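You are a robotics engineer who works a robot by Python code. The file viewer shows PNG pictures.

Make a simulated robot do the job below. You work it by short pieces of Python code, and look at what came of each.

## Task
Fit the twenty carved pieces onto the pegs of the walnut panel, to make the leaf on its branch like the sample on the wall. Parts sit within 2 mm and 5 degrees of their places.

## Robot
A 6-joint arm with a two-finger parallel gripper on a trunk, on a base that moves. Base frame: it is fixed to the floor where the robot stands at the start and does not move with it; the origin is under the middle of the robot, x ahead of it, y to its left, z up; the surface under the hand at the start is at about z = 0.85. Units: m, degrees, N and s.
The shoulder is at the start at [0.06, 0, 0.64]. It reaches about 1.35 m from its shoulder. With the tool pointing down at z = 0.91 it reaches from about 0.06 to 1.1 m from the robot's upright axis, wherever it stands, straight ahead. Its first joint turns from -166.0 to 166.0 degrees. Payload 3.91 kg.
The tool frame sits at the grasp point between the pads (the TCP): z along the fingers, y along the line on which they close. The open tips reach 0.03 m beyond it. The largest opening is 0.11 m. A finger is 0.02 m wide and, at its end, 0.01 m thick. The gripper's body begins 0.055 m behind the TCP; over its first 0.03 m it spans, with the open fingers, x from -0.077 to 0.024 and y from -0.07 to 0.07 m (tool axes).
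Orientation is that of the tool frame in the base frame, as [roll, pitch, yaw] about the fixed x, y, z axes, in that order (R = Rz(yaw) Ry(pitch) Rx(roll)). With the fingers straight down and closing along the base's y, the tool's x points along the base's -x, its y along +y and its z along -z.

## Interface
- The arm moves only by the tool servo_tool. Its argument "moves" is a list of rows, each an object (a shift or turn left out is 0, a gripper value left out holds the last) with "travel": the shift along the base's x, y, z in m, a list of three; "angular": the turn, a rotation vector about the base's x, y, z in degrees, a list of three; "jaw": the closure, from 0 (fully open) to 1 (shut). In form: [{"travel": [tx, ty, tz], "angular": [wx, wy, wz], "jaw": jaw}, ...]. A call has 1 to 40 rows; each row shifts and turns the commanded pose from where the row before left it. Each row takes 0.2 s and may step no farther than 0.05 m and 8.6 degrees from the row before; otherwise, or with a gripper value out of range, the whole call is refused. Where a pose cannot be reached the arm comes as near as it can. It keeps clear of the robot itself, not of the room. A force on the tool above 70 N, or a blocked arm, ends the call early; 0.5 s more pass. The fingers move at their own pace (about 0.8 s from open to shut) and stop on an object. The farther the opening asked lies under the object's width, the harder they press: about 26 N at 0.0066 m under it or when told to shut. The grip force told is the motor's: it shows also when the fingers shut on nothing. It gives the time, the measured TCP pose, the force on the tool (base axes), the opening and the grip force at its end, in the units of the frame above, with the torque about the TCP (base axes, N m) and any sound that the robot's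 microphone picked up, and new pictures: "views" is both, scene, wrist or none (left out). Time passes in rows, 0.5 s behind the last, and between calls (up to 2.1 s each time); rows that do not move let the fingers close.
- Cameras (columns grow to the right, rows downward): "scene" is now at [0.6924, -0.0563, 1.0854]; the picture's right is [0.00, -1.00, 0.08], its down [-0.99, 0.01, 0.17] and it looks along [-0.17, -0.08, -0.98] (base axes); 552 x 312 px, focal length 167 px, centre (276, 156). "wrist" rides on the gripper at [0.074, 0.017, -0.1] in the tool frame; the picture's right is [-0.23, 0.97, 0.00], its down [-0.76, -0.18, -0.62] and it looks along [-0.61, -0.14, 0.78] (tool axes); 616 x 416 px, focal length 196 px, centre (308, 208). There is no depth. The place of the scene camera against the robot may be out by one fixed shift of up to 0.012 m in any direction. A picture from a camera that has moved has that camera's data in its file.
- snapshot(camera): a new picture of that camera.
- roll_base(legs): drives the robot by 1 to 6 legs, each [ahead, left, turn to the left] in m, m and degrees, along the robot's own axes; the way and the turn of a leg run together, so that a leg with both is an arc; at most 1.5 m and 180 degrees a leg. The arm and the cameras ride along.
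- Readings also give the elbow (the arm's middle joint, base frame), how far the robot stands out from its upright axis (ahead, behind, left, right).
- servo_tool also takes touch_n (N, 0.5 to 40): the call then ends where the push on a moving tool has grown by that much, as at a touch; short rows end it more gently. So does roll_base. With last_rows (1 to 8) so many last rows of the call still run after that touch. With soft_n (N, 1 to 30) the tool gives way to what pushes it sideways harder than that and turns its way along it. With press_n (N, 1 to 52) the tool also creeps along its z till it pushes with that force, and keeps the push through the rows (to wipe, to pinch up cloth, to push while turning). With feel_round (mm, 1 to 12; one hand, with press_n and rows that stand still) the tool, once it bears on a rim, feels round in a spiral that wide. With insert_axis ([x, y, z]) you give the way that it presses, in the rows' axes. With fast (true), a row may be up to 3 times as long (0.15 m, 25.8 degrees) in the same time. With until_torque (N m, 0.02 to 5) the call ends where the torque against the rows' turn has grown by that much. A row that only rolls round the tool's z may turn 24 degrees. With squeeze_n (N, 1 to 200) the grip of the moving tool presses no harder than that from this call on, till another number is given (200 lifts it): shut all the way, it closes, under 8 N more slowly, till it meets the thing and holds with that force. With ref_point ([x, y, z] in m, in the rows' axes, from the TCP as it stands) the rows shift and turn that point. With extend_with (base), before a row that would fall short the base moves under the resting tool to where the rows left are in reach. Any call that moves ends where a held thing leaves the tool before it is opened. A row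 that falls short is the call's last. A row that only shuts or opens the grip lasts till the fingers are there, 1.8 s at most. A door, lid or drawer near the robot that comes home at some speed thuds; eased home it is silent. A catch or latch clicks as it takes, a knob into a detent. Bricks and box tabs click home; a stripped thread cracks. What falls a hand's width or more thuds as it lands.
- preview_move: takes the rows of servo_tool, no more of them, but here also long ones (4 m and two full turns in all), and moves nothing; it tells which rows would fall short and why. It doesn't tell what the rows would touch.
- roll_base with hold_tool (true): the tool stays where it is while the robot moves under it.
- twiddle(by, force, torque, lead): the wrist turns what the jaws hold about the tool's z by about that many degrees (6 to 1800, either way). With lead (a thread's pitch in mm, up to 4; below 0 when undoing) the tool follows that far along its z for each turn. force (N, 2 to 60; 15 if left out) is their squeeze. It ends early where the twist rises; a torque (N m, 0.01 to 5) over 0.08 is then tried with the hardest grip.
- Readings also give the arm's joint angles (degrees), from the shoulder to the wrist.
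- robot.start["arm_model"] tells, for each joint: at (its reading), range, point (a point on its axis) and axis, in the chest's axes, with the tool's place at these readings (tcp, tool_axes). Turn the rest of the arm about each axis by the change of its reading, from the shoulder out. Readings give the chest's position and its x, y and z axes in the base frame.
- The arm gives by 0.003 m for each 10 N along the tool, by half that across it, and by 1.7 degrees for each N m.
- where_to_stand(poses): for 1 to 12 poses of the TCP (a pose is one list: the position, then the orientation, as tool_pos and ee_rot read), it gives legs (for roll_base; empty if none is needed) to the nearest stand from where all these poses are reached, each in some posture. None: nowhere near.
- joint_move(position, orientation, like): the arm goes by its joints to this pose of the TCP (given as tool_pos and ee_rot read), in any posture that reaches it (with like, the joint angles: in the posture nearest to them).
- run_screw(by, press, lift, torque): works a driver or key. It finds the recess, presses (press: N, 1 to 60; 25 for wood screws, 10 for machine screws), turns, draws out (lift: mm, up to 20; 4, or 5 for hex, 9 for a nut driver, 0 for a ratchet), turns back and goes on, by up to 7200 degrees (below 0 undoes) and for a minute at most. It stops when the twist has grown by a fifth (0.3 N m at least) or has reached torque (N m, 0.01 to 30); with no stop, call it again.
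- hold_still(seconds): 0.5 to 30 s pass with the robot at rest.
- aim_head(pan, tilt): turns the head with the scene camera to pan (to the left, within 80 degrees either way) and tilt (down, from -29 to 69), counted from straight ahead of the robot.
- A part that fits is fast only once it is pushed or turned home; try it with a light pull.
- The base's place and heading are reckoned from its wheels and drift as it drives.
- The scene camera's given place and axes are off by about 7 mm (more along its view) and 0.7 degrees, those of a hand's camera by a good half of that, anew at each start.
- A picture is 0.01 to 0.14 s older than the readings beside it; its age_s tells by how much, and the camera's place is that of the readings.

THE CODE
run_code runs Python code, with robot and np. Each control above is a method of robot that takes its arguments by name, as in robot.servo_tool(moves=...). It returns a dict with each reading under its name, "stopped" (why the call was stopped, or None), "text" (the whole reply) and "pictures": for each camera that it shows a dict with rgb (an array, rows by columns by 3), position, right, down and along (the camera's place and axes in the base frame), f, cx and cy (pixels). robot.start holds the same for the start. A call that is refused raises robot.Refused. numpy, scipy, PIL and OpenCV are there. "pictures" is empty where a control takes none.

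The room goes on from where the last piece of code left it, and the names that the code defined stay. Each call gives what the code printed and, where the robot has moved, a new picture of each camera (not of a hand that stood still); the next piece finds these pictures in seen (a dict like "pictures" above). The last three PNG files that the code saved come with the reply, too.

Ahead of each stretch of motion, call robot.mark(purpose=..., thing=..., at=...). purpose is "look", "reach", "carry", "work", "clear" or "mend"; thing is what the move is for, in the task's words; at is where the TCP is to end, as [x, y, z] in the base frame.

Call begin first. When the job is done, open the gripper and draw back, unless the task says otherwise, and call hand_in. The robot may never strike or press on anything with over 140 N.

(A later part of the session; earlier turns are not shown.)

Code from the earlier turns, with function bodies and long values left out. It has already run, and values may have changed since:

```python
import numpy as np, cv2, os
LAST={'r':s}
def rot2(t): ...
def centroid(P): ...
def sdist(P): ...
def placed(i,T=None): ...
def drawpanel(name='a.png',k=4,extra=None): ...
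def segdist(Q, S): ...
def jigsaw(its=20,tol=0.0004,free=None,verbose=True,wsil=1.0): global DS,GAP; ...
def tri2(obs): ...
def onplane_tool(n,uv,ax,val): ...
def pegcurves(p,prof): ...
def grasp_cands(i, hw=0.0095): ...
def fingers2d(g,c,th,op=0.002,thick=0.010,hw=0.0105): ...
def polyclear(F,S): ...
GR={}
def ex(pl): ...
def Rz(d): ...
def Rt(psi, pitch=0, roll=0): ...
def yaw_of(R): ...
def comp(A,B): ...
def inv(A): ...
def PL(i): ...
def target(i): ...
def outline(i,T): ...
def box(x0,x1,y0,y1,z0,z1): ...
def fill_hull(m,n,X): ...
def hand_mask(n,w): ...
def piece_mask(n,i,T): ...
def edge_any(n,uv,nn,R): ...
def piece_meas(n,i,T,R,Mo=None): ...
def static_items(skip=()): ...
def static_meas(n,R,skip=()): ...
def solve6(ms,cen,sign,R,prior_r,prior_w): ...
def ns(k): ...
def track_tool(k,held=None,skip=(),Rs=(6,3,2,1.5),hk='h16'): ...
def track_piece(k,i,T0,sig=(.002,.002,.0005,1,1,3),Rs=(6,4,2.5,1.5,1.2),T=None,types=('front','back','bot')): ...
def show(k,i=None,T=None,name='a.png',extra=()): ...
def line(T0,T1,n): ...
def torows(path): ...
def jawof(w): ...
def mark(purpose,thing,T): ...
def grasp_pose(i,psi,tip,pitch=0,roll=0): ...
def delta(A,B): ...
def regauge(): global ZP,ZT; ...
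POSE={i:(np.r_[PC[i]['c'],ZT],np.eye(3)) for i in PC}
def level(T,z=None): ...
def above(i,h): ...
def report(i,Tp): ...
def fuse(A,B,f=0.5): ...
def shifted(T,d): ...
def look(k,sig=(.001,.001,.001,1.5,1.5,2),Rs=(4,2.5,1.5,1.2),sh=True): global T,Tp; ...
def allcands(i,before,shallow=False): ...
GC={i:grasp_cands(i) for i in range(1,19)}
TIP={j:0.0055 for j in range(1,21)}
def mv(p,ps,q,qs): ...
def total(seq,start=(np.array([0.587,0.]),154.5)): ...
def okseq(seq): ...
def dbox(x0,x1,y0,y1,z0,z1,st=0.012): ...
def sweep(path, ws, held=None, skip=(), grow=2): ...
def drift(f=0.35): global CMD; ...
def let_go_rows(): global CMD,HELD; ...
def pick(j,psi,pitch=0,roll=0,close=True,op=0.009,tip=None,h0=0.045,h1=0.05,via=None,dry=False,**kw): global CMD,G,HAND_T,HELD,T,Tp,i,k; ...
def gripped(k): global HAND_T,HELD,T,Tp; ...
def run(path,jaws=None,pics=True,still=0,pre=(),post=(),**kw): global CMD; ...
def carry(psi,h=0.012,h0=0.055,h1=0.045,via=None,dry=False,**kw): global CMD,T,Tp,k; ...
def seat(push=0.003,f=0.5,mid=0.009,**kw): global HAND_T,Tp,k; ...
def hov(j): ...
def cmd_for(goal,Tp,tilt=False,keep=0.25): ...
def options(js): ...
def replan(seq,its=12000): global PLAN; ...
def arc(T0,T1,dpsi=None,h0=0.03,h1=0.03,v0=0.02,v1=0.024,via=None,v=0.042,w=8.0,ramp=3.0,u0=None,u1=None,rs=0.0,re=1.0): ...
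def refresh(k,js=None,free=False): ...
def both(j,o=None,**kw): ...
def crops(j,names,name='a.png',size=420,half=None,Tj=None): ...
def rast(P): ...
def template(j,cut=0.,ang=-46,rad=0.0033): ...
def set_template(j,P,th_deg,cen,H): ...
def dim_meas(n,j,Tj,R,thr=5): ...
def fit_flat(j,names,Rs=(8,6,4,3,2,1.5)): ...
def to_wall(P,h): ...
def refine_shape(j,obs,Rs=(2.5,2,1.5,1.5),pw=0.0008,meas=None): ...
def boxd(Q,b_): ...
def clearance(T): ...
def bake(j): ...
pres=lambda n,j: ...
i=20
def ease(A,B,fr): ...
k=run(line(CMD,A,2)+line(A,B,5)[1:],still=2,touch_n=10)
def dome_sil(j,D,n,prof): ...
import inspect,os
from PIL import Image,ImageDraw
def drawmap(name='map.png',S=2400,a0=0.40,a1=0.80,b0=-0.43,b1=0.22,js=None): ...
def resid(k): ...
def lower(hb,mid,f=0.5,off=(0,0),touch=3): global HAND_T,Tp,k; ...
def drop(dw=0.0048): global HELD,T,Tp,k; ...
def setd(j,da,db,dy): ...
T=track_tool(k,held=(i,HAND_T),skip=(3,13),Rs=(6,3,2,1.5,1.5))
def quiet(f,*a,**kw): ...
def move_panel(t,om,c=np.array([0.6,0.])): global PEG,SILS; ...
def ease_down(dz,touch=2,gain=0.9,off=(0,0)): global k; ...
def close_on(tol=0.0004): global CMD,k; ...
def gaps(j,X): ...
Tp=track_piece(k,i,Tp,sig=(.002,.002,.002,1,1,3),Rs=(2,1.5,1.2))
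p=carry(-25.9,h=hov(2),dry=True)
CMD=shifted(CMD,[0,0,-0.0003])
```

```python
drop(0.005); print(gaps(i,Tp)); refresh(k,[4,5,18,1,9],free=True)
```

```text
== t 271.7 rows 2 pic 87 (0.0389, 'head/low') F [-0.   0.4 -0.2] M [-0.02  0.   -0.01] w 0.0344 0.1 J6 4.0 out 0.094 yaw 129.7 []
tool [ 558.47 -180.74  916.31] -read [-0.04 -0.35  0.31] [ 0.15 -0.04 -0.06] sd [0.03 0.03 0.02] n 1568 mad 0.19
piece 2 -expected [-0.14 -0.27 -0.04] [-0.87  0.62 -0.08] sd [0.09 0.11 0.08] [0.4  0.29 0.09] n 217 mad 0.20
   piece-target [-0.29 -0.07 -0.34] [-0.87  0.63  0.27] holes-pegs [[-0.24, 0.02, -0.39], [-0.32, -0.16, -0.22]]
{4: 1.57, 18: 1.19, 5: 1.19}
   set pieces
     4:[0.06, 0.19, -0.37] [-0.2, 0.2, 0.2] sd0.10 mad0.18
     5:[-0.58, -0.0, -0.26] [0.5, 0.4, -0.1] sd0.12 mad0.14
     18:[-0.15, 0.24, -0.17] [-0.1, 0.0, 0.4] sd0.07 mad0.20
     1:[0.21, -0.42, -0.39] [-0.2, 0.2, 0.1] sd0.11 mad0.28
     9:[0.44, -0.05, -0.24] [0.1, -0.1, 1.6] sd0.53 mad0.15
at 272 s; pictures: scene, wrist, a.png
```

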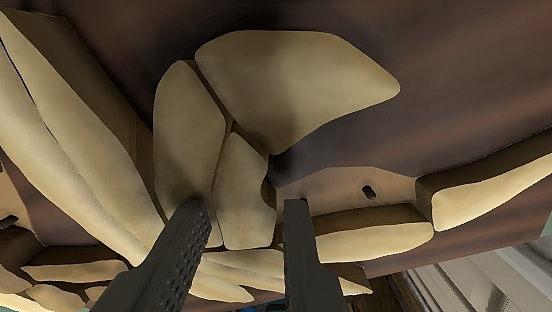

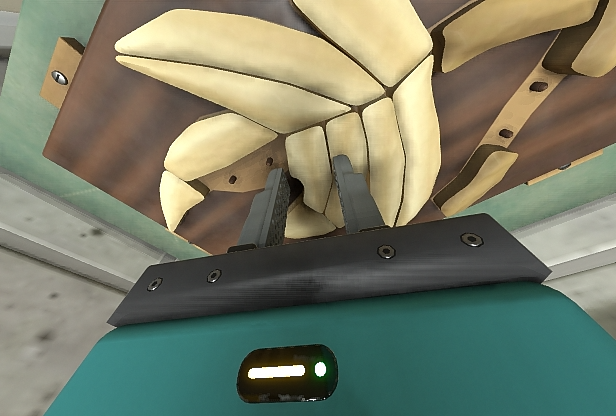

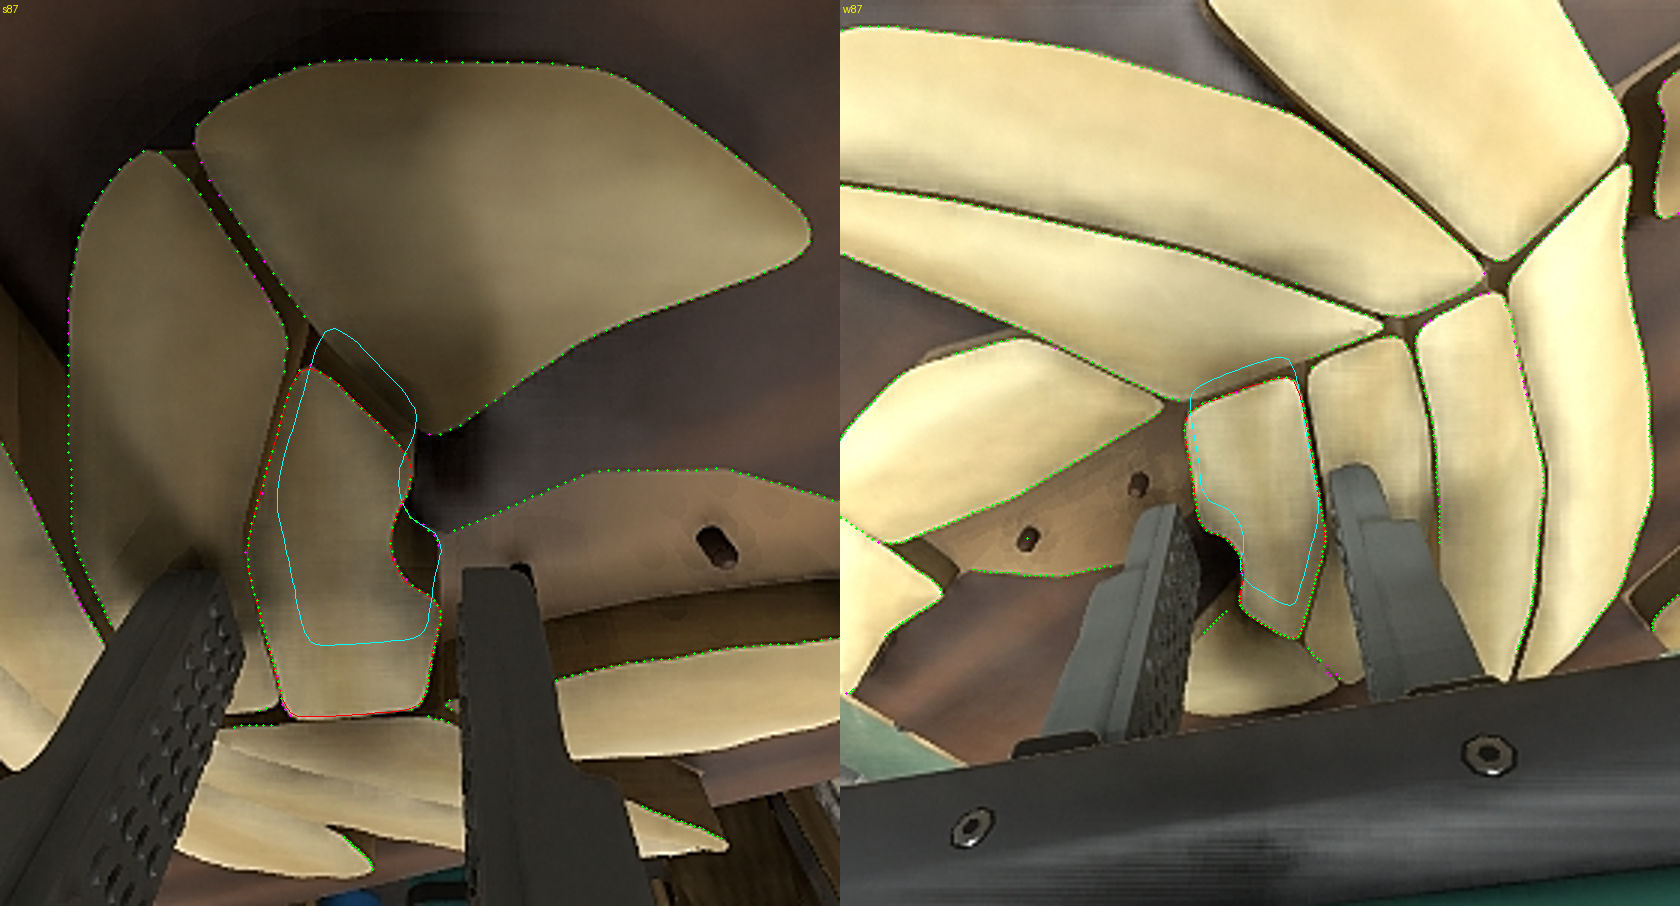

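```python
drift(); TIP[13]=0.0124
p=pick(13,0.0,0,close=False,dry=True,op=0.008); cl=[clearance(X)[0] for X in p]; print(cl)
if min(cl)>0.009: pick(13,0.0,0,close=False,op=0.008)
```

```text
sweep {'finger': (0.0106, 0), 'piece': (1,)} rows 13 (0.0344, 'head/low')
every row is in reach
[0.0389, 0.0494, 0.072, 0.0828, 0.0837, 0.0826, 0.0804, 0.0773, 0.0731, 0.0669, 0.0715, 0.0527, 0.0401, 0.0344]
sweep {'finger': (0.0106, 0), 'piece': (1,)} rows 13 (0.0344, 'head/low')
== t 274.7 rows 14 pic 88 (0.0344, 'head/low') F [0.1 0.4 0.2] M [ 0.01  0.03 -0.03] w 0.0404 0.1 J6 9.6 out 0.113 yaw 155.5 []
tool [532.17 104.49 892.58] -read [ 1.73  0.8  -0.42] [-0.08 -0.03  0.03] sd [0.05 0.03 0.05] n 859 mad 0.27
   arm err [-0.33  0.53  0.33] [-0.08  0.17 -0.07]
at 275 s; pictures: scene, wrist, a.png
```

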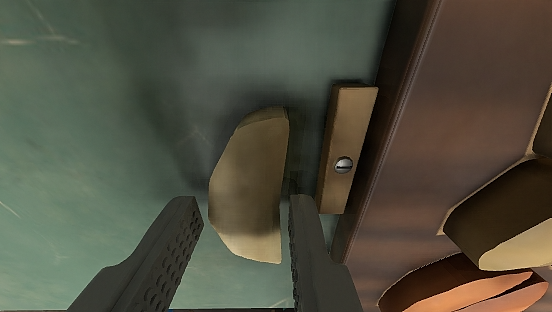

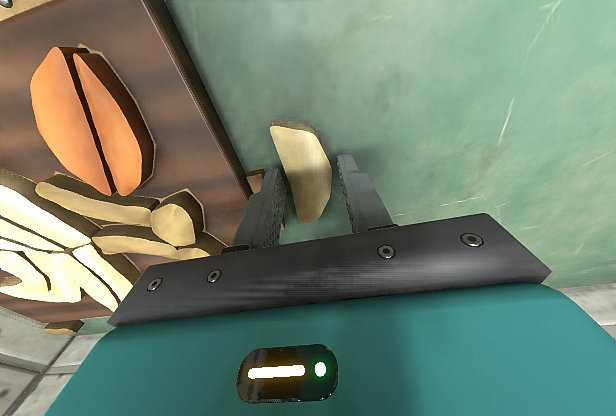

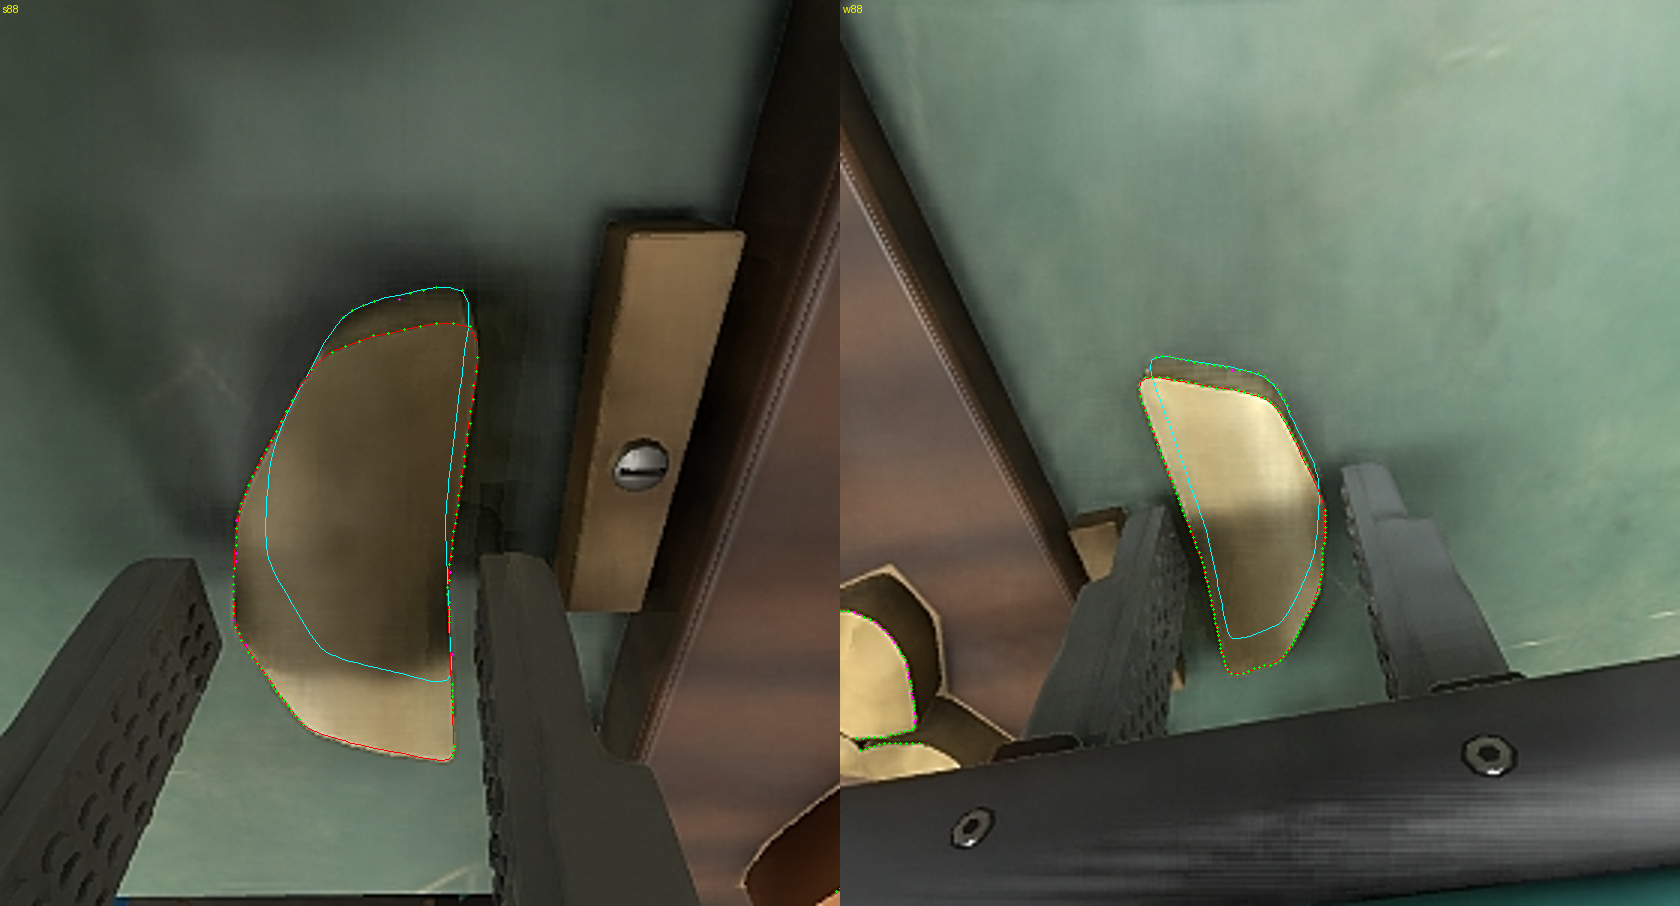

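```python
close_on()
Tp=track_piece(k,i,Tp,sig=(.002,.002,.002,1,1,3),Rs=(2,1.5,1.2)); tp=((T[0]+T[1]@[0,0,.03]-Tp[0])[2]*1000).round(2); print(tp,hov(13))
HAND_T=comp(inv(T),Tp)
p=carry(-102.2,h=hov(13),dry=True); cl=[clearance(X)[0] for X in p]; print(cl)
if min(cl)>0.01 and abs(LAST['r']['grip_width']-GR[13]['w'])<0.002 and LAST['r']['grasp_force']>20 and tp<13.2:
    os.replace('a.png','b.png'); carry(-102.2,h=hov(13)); refresh(k); print(gaps(13,target(13)),gaps(13,Tp))
```

```text
trim [0 0 0]
== t 276.2 rows 2 pic 89 (0.0344, 'head/low') F [-0.1 -0.2 -0.1] M [-0.03  0.04  0.01] w 0.0321 26.3 J6 9.6 out 0.111 yaw 155.5 []
tool [532.63 104.07 891.98] -read [0.26 0.5  0.08] [-0.06 -0.03 -0.  ] sd [0.13 0.1  0.12] n 605 mad 0.30
   arm err [ 0.13  0.12 -0.27] [-0.16 -0.13 -0.1 ] width 0.0321 0.0324
piece 13 -expected [ 0.73 -0.35 -0.19] [ 0.32 -0.19 -0.3 ] sd [0.08 0.12 0.08] [0.53 0.21 0.09] n 199 mad 0.18
piece 13 -expected [ 0.71 -0.43 -0.09] [-0.01 -0.07 -0.33] sd [0.07 0.05 0.06] [0.18 0.13 0.09] n 193 mad 0.19
   tips over its bottom 12.22
piece 13 -expected [ 0.02  0.06 -0.1 ] [ 0.26 -0.11  0.02] sd [0.08 0.11 0.08] [0.48 0.2  0.09] n 198 mad 0.17
12.31 0.020265814524793205
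sweep {'finger': (0.0123, 0), 'piece': (0.0104, 1)} rows 17 (0.0343, 'head/low')
every row is in reach
[0.0343, 0.0449, 0.0677, 0.0649, 0.0714, 0.0757, 0.0792, 0.0822, 0.0848, 0.0871, 0.089, 0.0904, 0.0913, 0.0909, 0.0866, 0.0719, 0.0592, 0.0535]
sweep {'finger': (0.0123, 0), 'piece': (0.0104, 1)} rows 17 (0.0343, 'head/low')
== t 280.4 rows 18 pic 90 (0.0343, 'head/low') F [0.2 0.3 0. ] M [ 0.01 -0.02 -0.01] w 0.0321 26.0 J6 74.6 out 0.082 yaw 53.8 []
tool [ 535.46 -223.87  930.22] -read [ 0.39 -0.01  1.22] [ 0.03 -0.08 -0.13] sd [0.06 0.05 0.05] n 1025 mad 0.20
   arm err [ 0.07 -0.87 -0.46] [0.   0.01 0.  ]
piece 13 -expected [ 0.01 -0.    0.  ] [-0.    0.15  0.06] sd [0.07 0.07 0.07] [0.17 0.28 0.08] n 214 mad 0.13
   piece-target [ 0.06 -0.87 19.81] [0.   0.16 0.06] holes-pegs [[0.04, -0.86, 19.79], [0.08, -0.87, 19.81]]
   piece-target [ 0.06 -0.86 19.8 ] [0.   0.01 0.  ] holes-pegs [[0.06, -0.86, 19.8], [0.06, -0.86, 19.8]]
   set pieces
     4:[0.04, 0.19, -0.3] [0.0, 0.0, 0.2] sd0.05 mad0.15
     7:[0.48, -0.42, -0.3] [0.0, 0.0, 0.1] sd0.05 mad0.12
     10:[-0.13, -0.07, -0.3] [0.0, -0.0, 0.3] sd0.06 mad0.16
     16:[0.23, 0.14, -0.3] [-0.0, -0.0, 0.0] sd0.34 mad0.30
     3:[-0.05, -0.08, -0.3] [0.0, 0.0, -1.1] sd0.09 mad0.15
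     18:[-0.24, 0.16, -0.3] [0.0, -0.0, 0.4] sd0.06 mad0.17
     6:[-0.09, -0.62, -0.29] [-0.0, 0.0, -0.1] sd0.11 mad0.15
     5:[-0.55, -0.37, -0.29] [-0.0, 0.0, -0.2] sd0.07 mad0.19
     1:[0.07, -0.31, -0.3] [-0.0, 0.0, 0.1] sd0.17 mad0.32
     2:[-0.2, 0.17, -0.3] [-0.0, 0.0, 0.4] sd0.06 mad0.17
{7: 1.7, 10: 1.27, 2: 1.14} {7: 0.82, 10: 1.66, 2: 1.85}
at 280 s; pictures: scene, wrist, b.png, a.png
```

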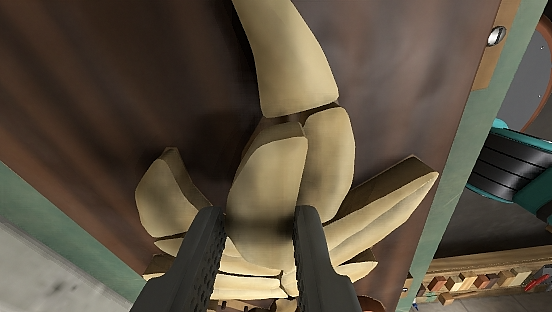

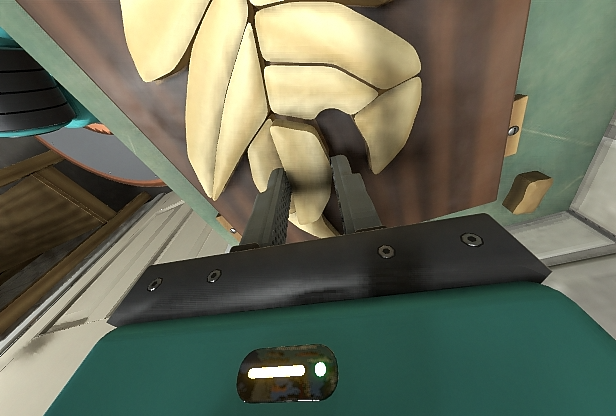

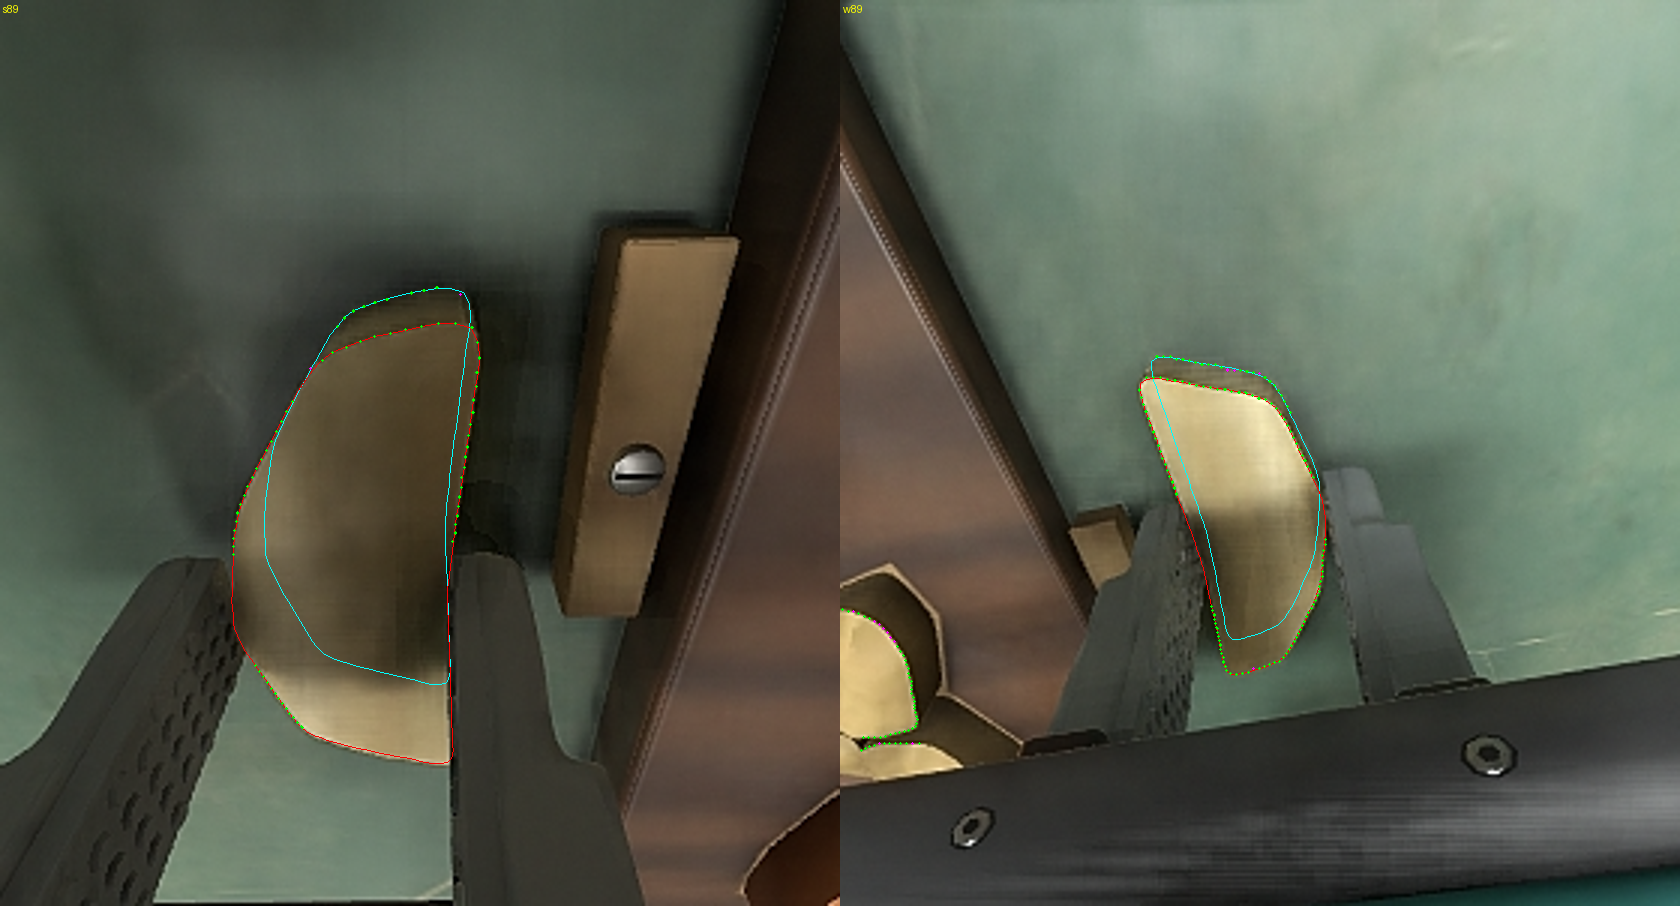

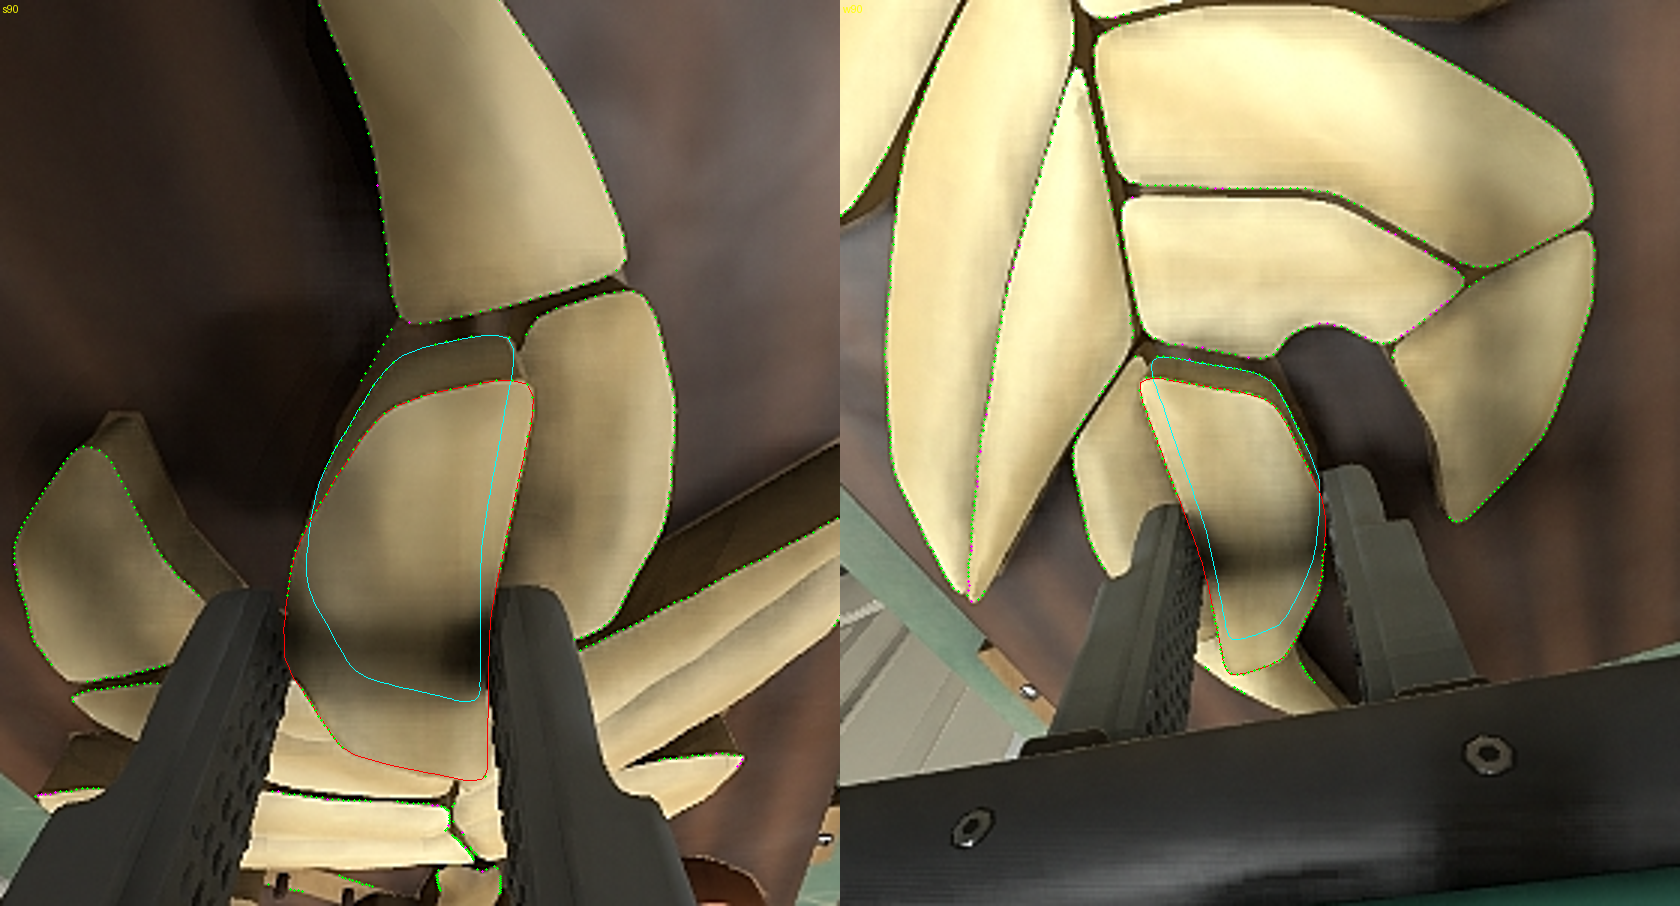

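```python
lower(0.0056,0.0165,touch=2.5); print(gaps(13,Tp))
```

```text
== t 282.4 rows 9 pic 91 (0.0389, 'head/low') F [-0.2 -0.4  0. ] M [-0.03 -0.   -0.01] w 0.0321 26.3 J6 74.5 out 0.082 yaw 53.8 []
tool [ 534.67 -223.47  916.78] -read [ 1.08 -1.9  -0.82] [-0.01 -0.05 -0.1 ] sd [0.05 0.05 0.05] n 878 mad 0.19
   arm err [-0.72 -0.6   0.69] [-0.03  0.04  0.06]
piece 13 -expected [-0.02  0.01  0.06] [0.06 0.2  0.02] sd [0.07 0.08 0.08] [0.18 0.31 0.08] n 183 mad 0.12
   piece-target [-0.78 -0.48  6.43] [0.03 0.32 0.09] holes-pegs [[-0.81, -0.48, 6.41], [-0.75, -0.49, 6.44]]
   piece-target [-0.76 -0.49  6.37] [-0.03  0.12  0.06] holes-pegs [[-0.78, -0.49, 6.35], [-0.74, -0.49, 6.39]]
{7: 1.19, 10: 0.75, 5: 4.93, 2: 2.01}
at 282 s; pictures: scene, wrist, a.png
```

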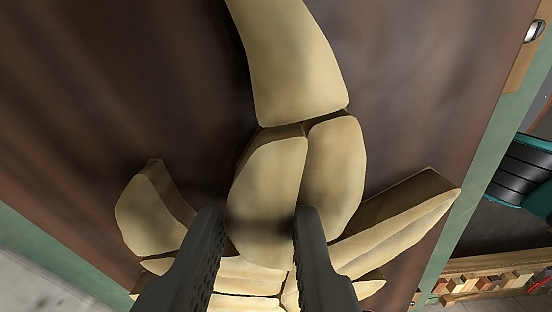

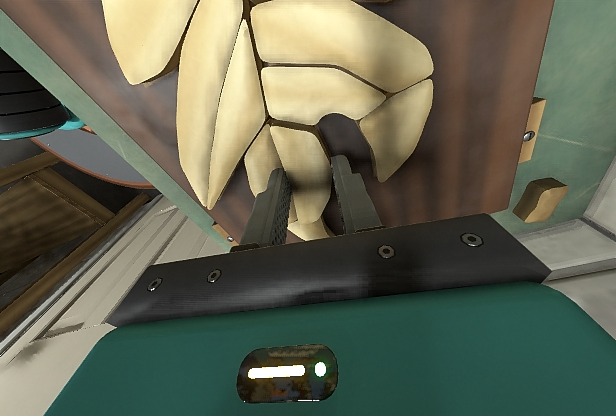

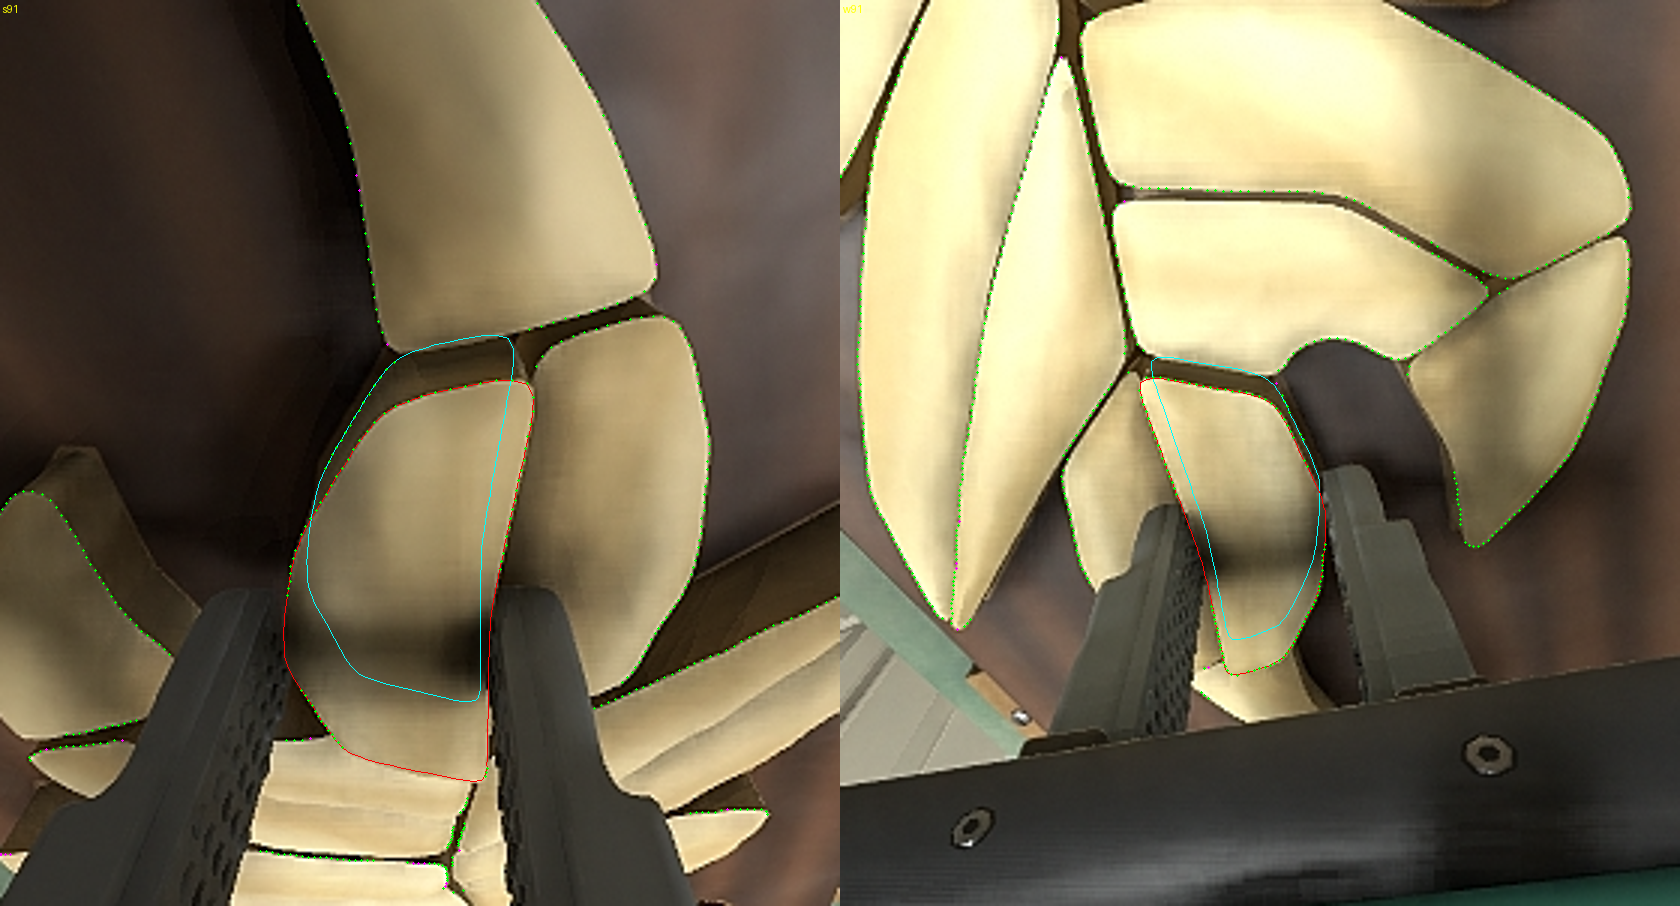

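```python
ease_down(0.0009); print(gaps(13,Tp))
```

```text
== t 283.4 rows 4 pic 92 (0.038, 'head/low') F [-0.6 -0.1  0. ] M [-0.01  0.03  0.  ] w 0.0321 26.3 J6 74.6 out 0.081 yaw 53.8 []
tool [ 535.28 -223.02  915.07] -read [-0.16 -0.99 -1.23] [-0.01 -0.04 -0.09] sd [0.05 0.05 0.04] n 874 mad 0.19
   arm err [-0.8  -0.6  -0.12] [-0.04  0.04  0.06]
piece 13 -expected [-0.    0.01  0.05] [0.04 0.14 0.03] sd [0.08 0.08 0.08] [0.19 0.32 0.08] n 184 mad 0.15
   piece-target [-0.14 -0.05  4.7 ] [0.   0.26 0.1 ] holes-pegs [[-0.18, -0.04, 4.68], [-0.12, -0.05, 4.72]]
   piece-target [-0.14 -0.05  4.66] [-0.04  0.13  0.06] holes-pegs [[-0.17, -0.05, 4.63], [-0.13, -0.06, 4.67]]
{7: 1.63, 10: 1.22, 5: 4.98, 2: 1.3}
at 283 s; pictures: scene, wrist, a.png
```

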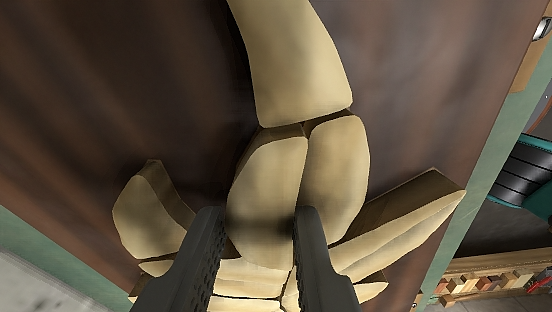

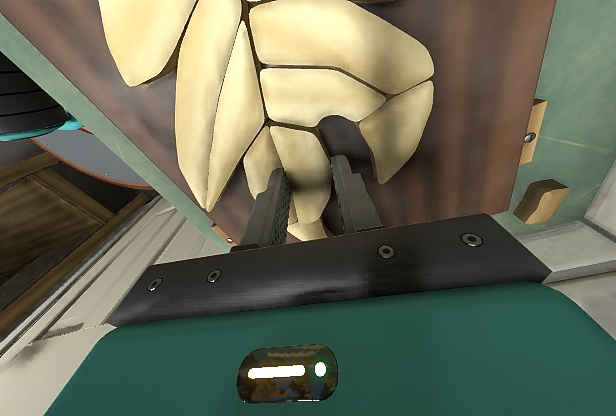

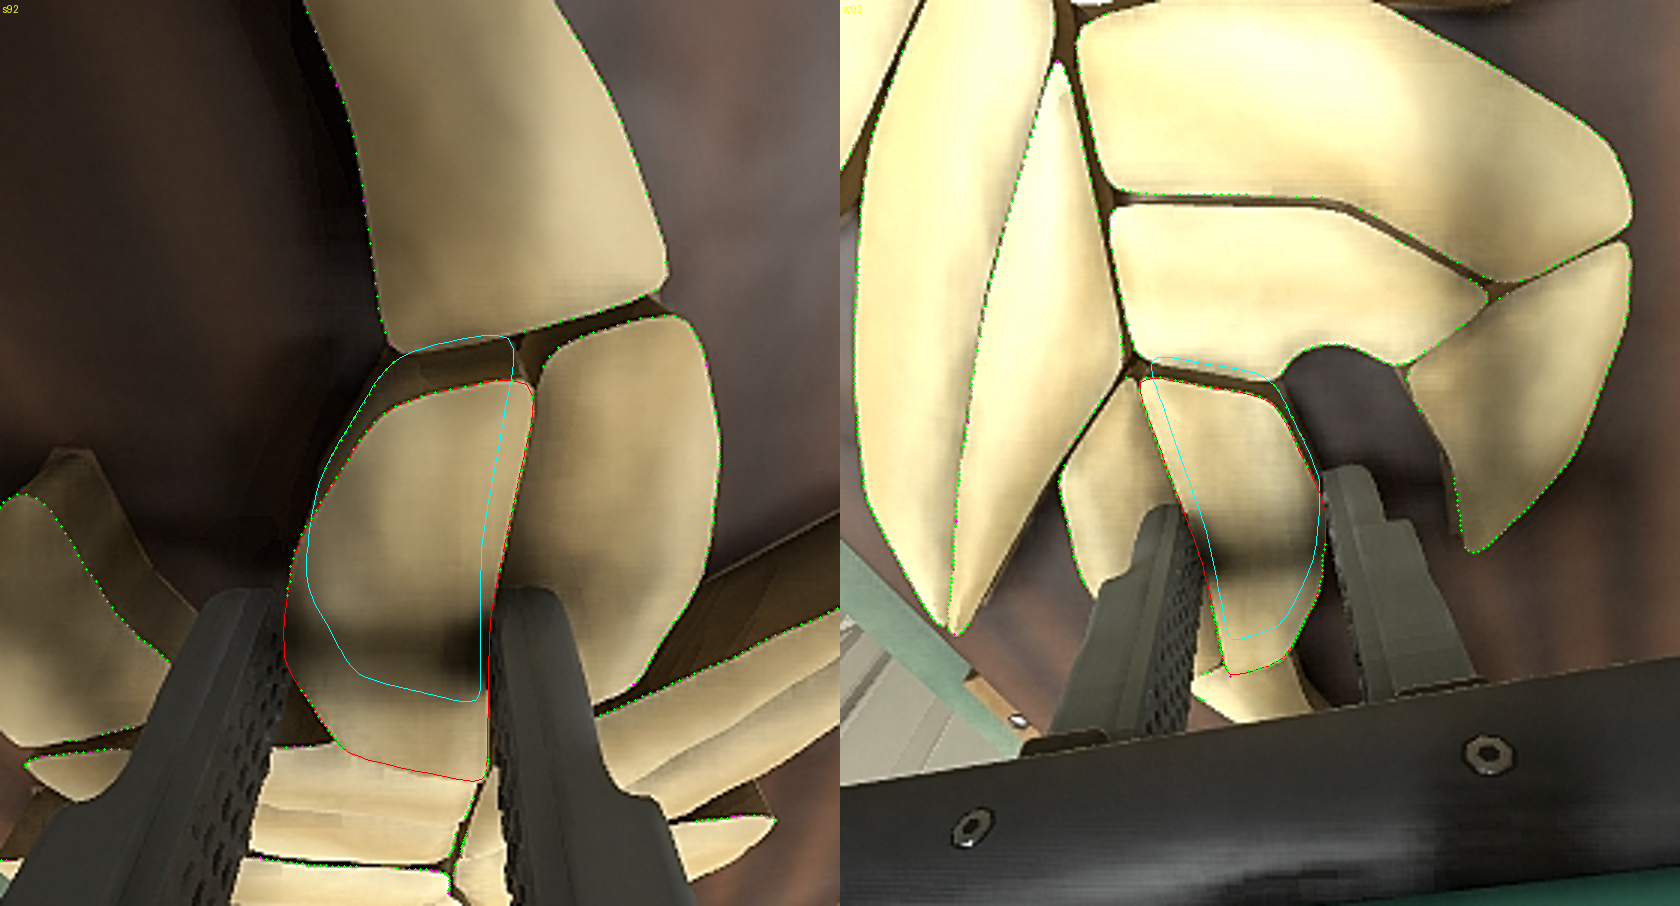

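```python
drop(0.004); print(gaps(i,Tp)); refresh(k,[10,7,2,5],free=True)
```

```text
== t 284.2 rows 2 pic 93 (0.038, 'head/low') F [-0.   0.2 -0.4] M [ 0.    0.   -0.02] w 0.0358 0.0 J6 74.6 out 0.081 yaw 53.8 []
tool [ 535.53 -223.32  914.7 ] -read [-0.18 -0.96 -1.3 ] [-0.06 -0.04 -0.1 ] sd [0.05 0.05 0.04] n 881 mad 0.19
piece 13 -expected [-0.03  0.02  0.01] [ 0.04 -0.05 -0.03] sd [0.09 0.09 0.08] [0.24 0.41 0.08] n 235 mad 0.18
   piece-target [-0.17 -0.03 -0.29] [ 0.04 -0.05  0.05] holes-pegs [[-0.19, -0.03, -0.27], [-0.16, -0.04, -0.3]]
{7: 1.65, 10: 1.15, 5: 4.97, 2: 1.29}
   set pieces
     10:[0.05, -0.19, -0.08] [-0.1, -0.6, 0.4] sd0.14 mad0.21
     7:[0.53, -0.43, -0.26] [0.2, -0.0, 0.2] sd0.16 mad0.16
     2:[-0.24, 0.3, -0.21] [0.6, 0.5, 0.3] sd0.18 mad0.20
     5:[-0.62, -0.31, -0.15] [0.4, 0.3, -0.1] sd0.13 mad0.19
at 284 s; pictures: scene, wrist, a.png
```

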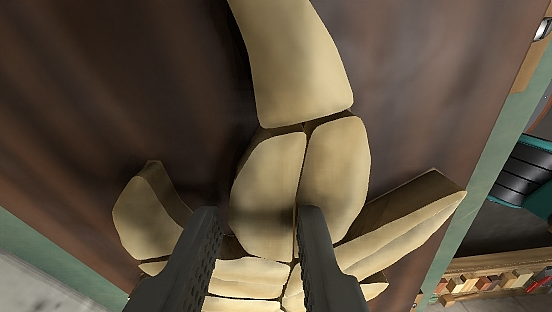

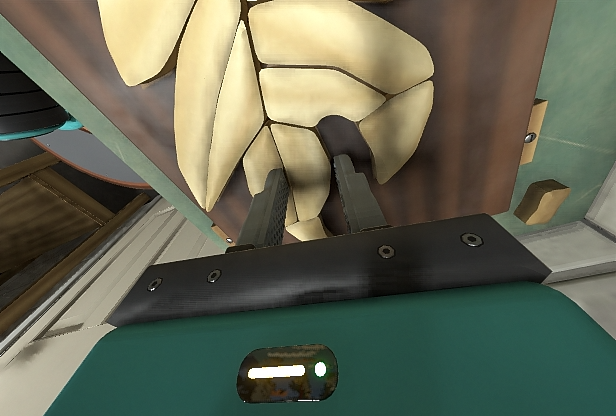

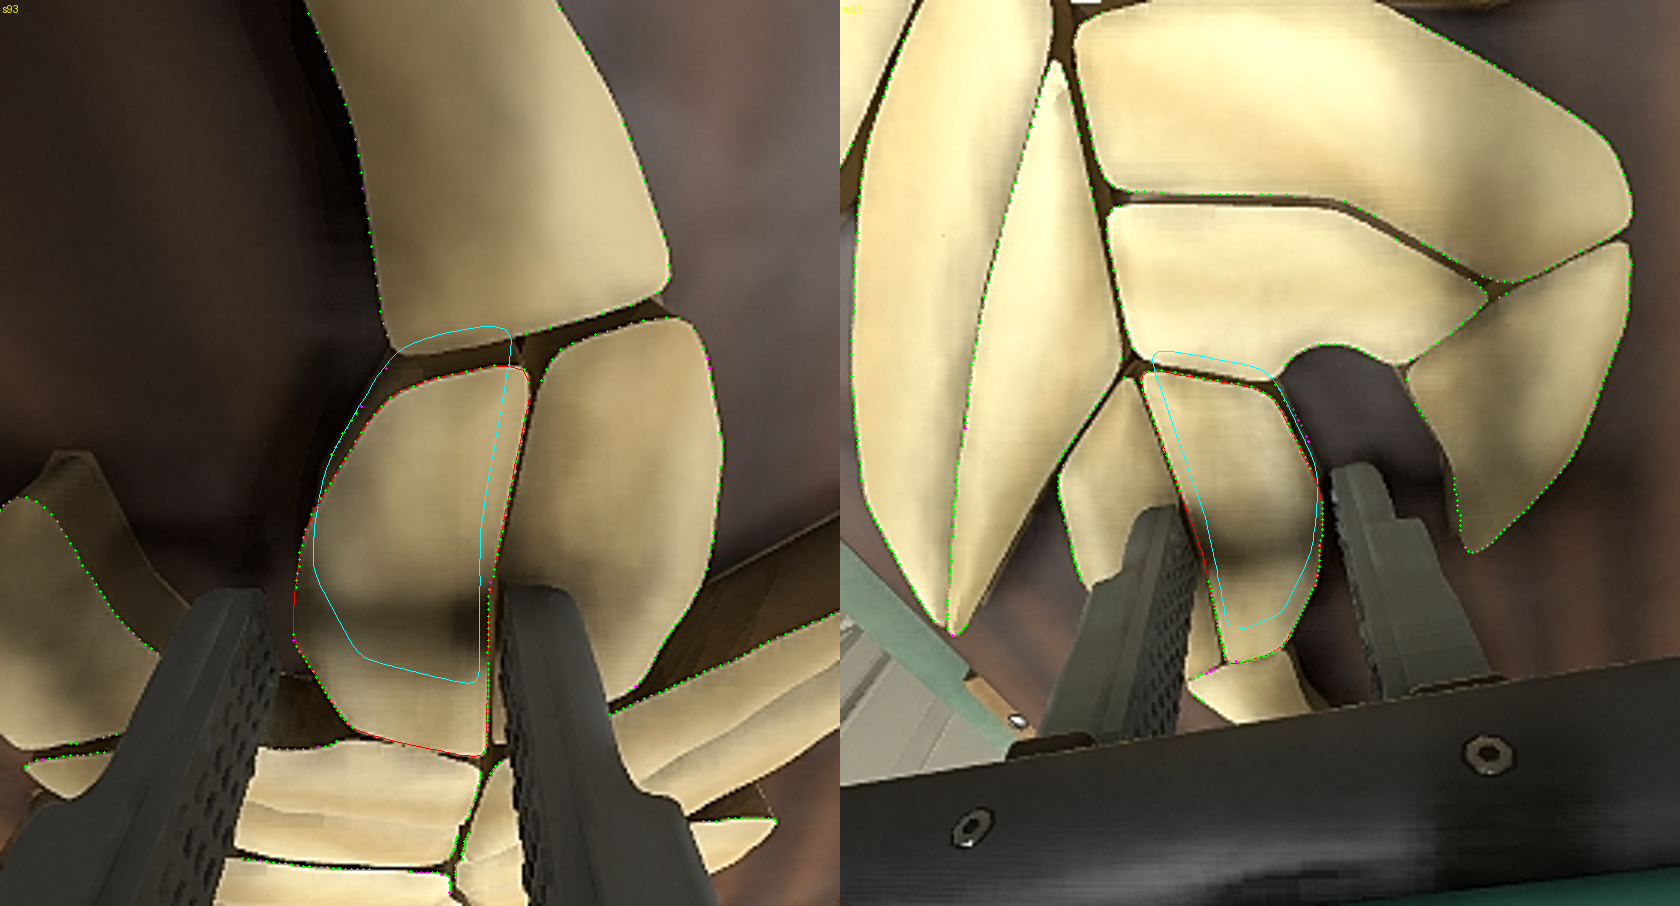

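```python
print(GR[19], POSE[19][0]); g_side=GR[19]
print(sorted(set(float(g['ang']) for g in GC[19])))
O=outline(19,POSE[19]); c=POSE[19][0][:2]
for ps in np.arange(-24,-3,2.):
    u=np.array([np.cos(np.radians(ps)),np.sin(np.radians(ps))]); v=np.array([-u[1],u[0]]); X=(O-c)@u; Y=(O-c)@v
    a=X[Y>Y.max()-0.0005]; b=X[Y<Y.min()+0.0005]
    print(ps,'w %.1f'%((Y.max()-Y.min())*1000),'yc %.1f'%((Y.max()+Y.min())*500),'contacts',(np.array([a.min(),a.max(),b.min(),b.max()])*1000).round(1))
im=Image.new('RGB',(900,600),'white'); d=ImageDraw.Draw(im); d.polygon([(450-(p[1]-c[1])*16000,300-(p[0]-c[0])*16000) for p in O],outline='blue'); im.save('m.png')
import re
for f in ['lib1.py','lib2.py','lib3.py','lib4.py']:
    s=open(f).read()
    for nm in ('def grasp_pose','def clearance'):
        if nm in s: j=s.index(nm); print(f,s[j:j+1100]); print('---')
```

```text
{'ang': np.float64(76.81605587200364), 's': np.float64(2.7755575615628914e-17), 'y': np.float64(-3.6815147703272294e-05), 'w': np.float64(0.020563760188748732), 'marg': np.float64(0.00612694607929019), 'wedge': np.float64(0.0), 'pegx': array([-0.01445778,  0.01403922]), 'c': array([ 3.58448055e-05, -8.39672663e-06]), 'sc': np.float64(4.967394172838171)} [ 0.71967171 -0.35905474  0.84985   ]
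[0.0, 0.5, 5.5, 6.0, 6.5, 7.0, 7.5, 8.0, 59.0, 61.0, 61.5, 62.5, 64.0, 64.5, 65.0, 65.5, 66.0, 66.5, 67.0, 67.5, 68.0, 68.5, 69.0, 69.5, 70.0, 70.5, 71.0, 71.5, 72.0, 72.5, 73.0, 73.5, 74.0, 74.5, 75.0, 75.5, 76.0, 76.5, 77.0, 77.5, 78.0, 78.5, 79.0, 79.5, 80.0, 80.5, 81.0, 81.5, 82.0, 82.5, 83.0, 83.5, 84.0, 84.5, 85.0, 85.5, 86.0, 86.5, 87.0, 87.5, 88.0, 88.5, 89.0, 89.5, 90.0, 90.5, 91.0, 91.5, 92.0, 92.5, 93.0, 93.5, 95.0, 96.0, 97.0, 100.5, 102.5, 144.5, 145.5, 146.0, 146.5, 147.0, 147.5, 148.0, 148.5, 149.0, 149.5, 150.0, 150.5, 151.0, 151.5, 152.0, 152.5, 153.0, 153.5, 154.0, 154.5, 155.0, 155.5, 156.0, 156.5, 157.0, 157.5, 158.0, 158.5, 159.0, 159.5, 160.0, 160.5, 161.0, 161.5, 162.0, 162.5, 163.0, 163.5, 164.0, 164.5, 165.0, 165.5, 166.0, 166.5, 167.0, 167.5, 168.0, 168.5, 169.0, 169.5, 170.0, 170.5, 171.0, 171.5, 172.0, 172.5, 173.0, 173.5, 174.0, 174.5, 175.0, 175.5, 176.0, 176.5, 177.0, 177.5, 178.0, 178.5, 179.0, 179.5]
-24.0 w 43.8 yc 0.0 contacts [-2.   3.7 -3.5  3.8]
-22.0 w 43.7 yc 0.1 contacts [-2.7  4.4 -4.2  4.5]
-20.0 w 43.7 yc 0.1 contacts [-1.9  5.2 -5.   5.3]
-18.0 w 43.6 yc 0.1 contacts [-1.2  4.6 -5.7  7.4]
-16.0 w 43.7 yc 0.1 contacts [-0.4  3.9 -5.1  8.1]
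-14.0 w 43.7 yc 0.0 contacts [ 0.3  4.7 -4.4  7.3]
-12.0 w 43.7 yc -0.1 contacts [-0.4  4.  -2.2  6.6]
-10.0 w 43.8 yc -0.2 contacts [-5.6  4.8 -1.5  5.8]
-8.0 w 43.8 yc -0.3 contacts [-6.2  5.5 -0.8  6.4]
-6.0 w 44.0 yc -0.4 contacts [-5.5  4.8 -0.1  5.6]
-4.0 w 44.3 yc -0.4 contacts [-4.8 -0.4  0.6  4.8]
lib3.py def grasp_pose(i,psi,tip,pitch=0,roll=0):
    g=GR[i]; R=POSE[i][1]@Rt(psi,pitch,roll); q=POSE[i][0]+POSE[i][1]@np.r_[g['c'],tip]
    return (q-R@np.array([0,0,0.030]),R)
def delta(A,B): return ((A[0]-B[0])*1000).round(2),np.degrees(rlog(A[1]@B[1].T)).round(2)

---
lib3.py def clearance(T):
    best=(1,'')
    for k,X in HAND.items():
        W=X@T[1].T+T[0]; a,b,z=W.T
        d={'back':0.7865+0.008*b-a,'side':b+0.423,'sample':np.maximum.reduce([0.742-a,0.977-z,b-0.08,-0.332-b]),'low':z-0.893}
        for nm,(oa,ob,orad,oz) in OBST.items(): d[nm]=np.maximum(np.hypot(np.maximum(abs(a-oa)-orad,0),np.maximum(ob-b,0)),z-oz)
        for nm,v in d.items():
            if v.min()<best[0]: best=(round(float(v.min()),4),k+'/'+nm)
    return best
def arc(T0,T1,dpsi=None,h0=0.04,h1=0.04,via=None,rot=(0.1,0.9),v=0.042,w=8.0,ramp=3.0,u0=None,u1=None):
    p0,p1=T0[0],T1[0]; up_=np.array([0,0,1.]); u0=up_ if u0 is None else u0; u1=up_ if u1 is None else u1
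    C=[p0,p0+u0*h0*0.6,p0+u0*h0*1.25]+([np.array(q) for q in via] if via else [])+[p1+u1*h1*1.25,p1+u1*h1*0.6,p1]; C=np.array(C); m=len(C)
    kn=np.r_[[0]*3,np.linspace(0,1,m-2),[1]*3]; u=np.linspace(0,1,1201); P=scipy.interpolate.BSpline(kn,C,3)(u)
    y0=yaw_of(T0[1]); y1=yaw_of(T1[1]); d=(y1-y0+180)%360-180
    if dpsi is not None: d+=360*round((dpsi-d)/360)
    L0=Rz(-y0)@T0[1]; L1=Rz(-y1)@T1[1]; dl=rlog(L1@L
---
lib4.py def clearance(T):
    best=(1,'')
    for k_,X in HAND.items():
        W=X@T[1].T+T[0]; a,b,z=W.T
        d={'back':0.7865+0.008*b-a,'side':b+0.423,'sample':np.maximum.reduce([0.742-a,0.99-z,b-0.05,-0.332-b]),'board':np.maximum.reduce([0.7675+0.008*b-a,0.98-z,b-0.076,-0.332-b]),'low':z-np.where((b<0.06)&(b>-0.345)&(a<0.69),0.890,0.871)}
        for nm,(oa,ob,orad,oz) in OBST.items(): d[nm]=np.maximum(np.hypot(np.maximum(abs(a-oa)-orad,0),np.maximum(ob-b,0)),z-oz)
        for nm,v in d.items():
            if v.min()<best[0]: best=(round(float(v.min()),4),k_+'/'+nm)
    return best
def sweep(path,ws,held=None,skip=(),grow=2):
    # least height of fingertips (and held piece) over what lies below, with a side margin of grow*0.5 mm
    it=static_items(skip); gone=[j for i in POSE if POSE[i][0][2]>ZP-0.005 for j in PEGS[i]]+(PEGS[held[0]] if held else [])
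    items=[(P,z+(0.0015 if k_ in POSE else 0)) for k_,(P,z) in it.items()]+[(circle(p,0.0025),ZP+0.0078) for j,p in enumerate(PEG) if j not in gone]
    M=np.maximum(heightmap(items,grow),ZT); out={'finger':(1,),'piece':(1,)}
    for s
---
at 284 s; pictures: m.png
```

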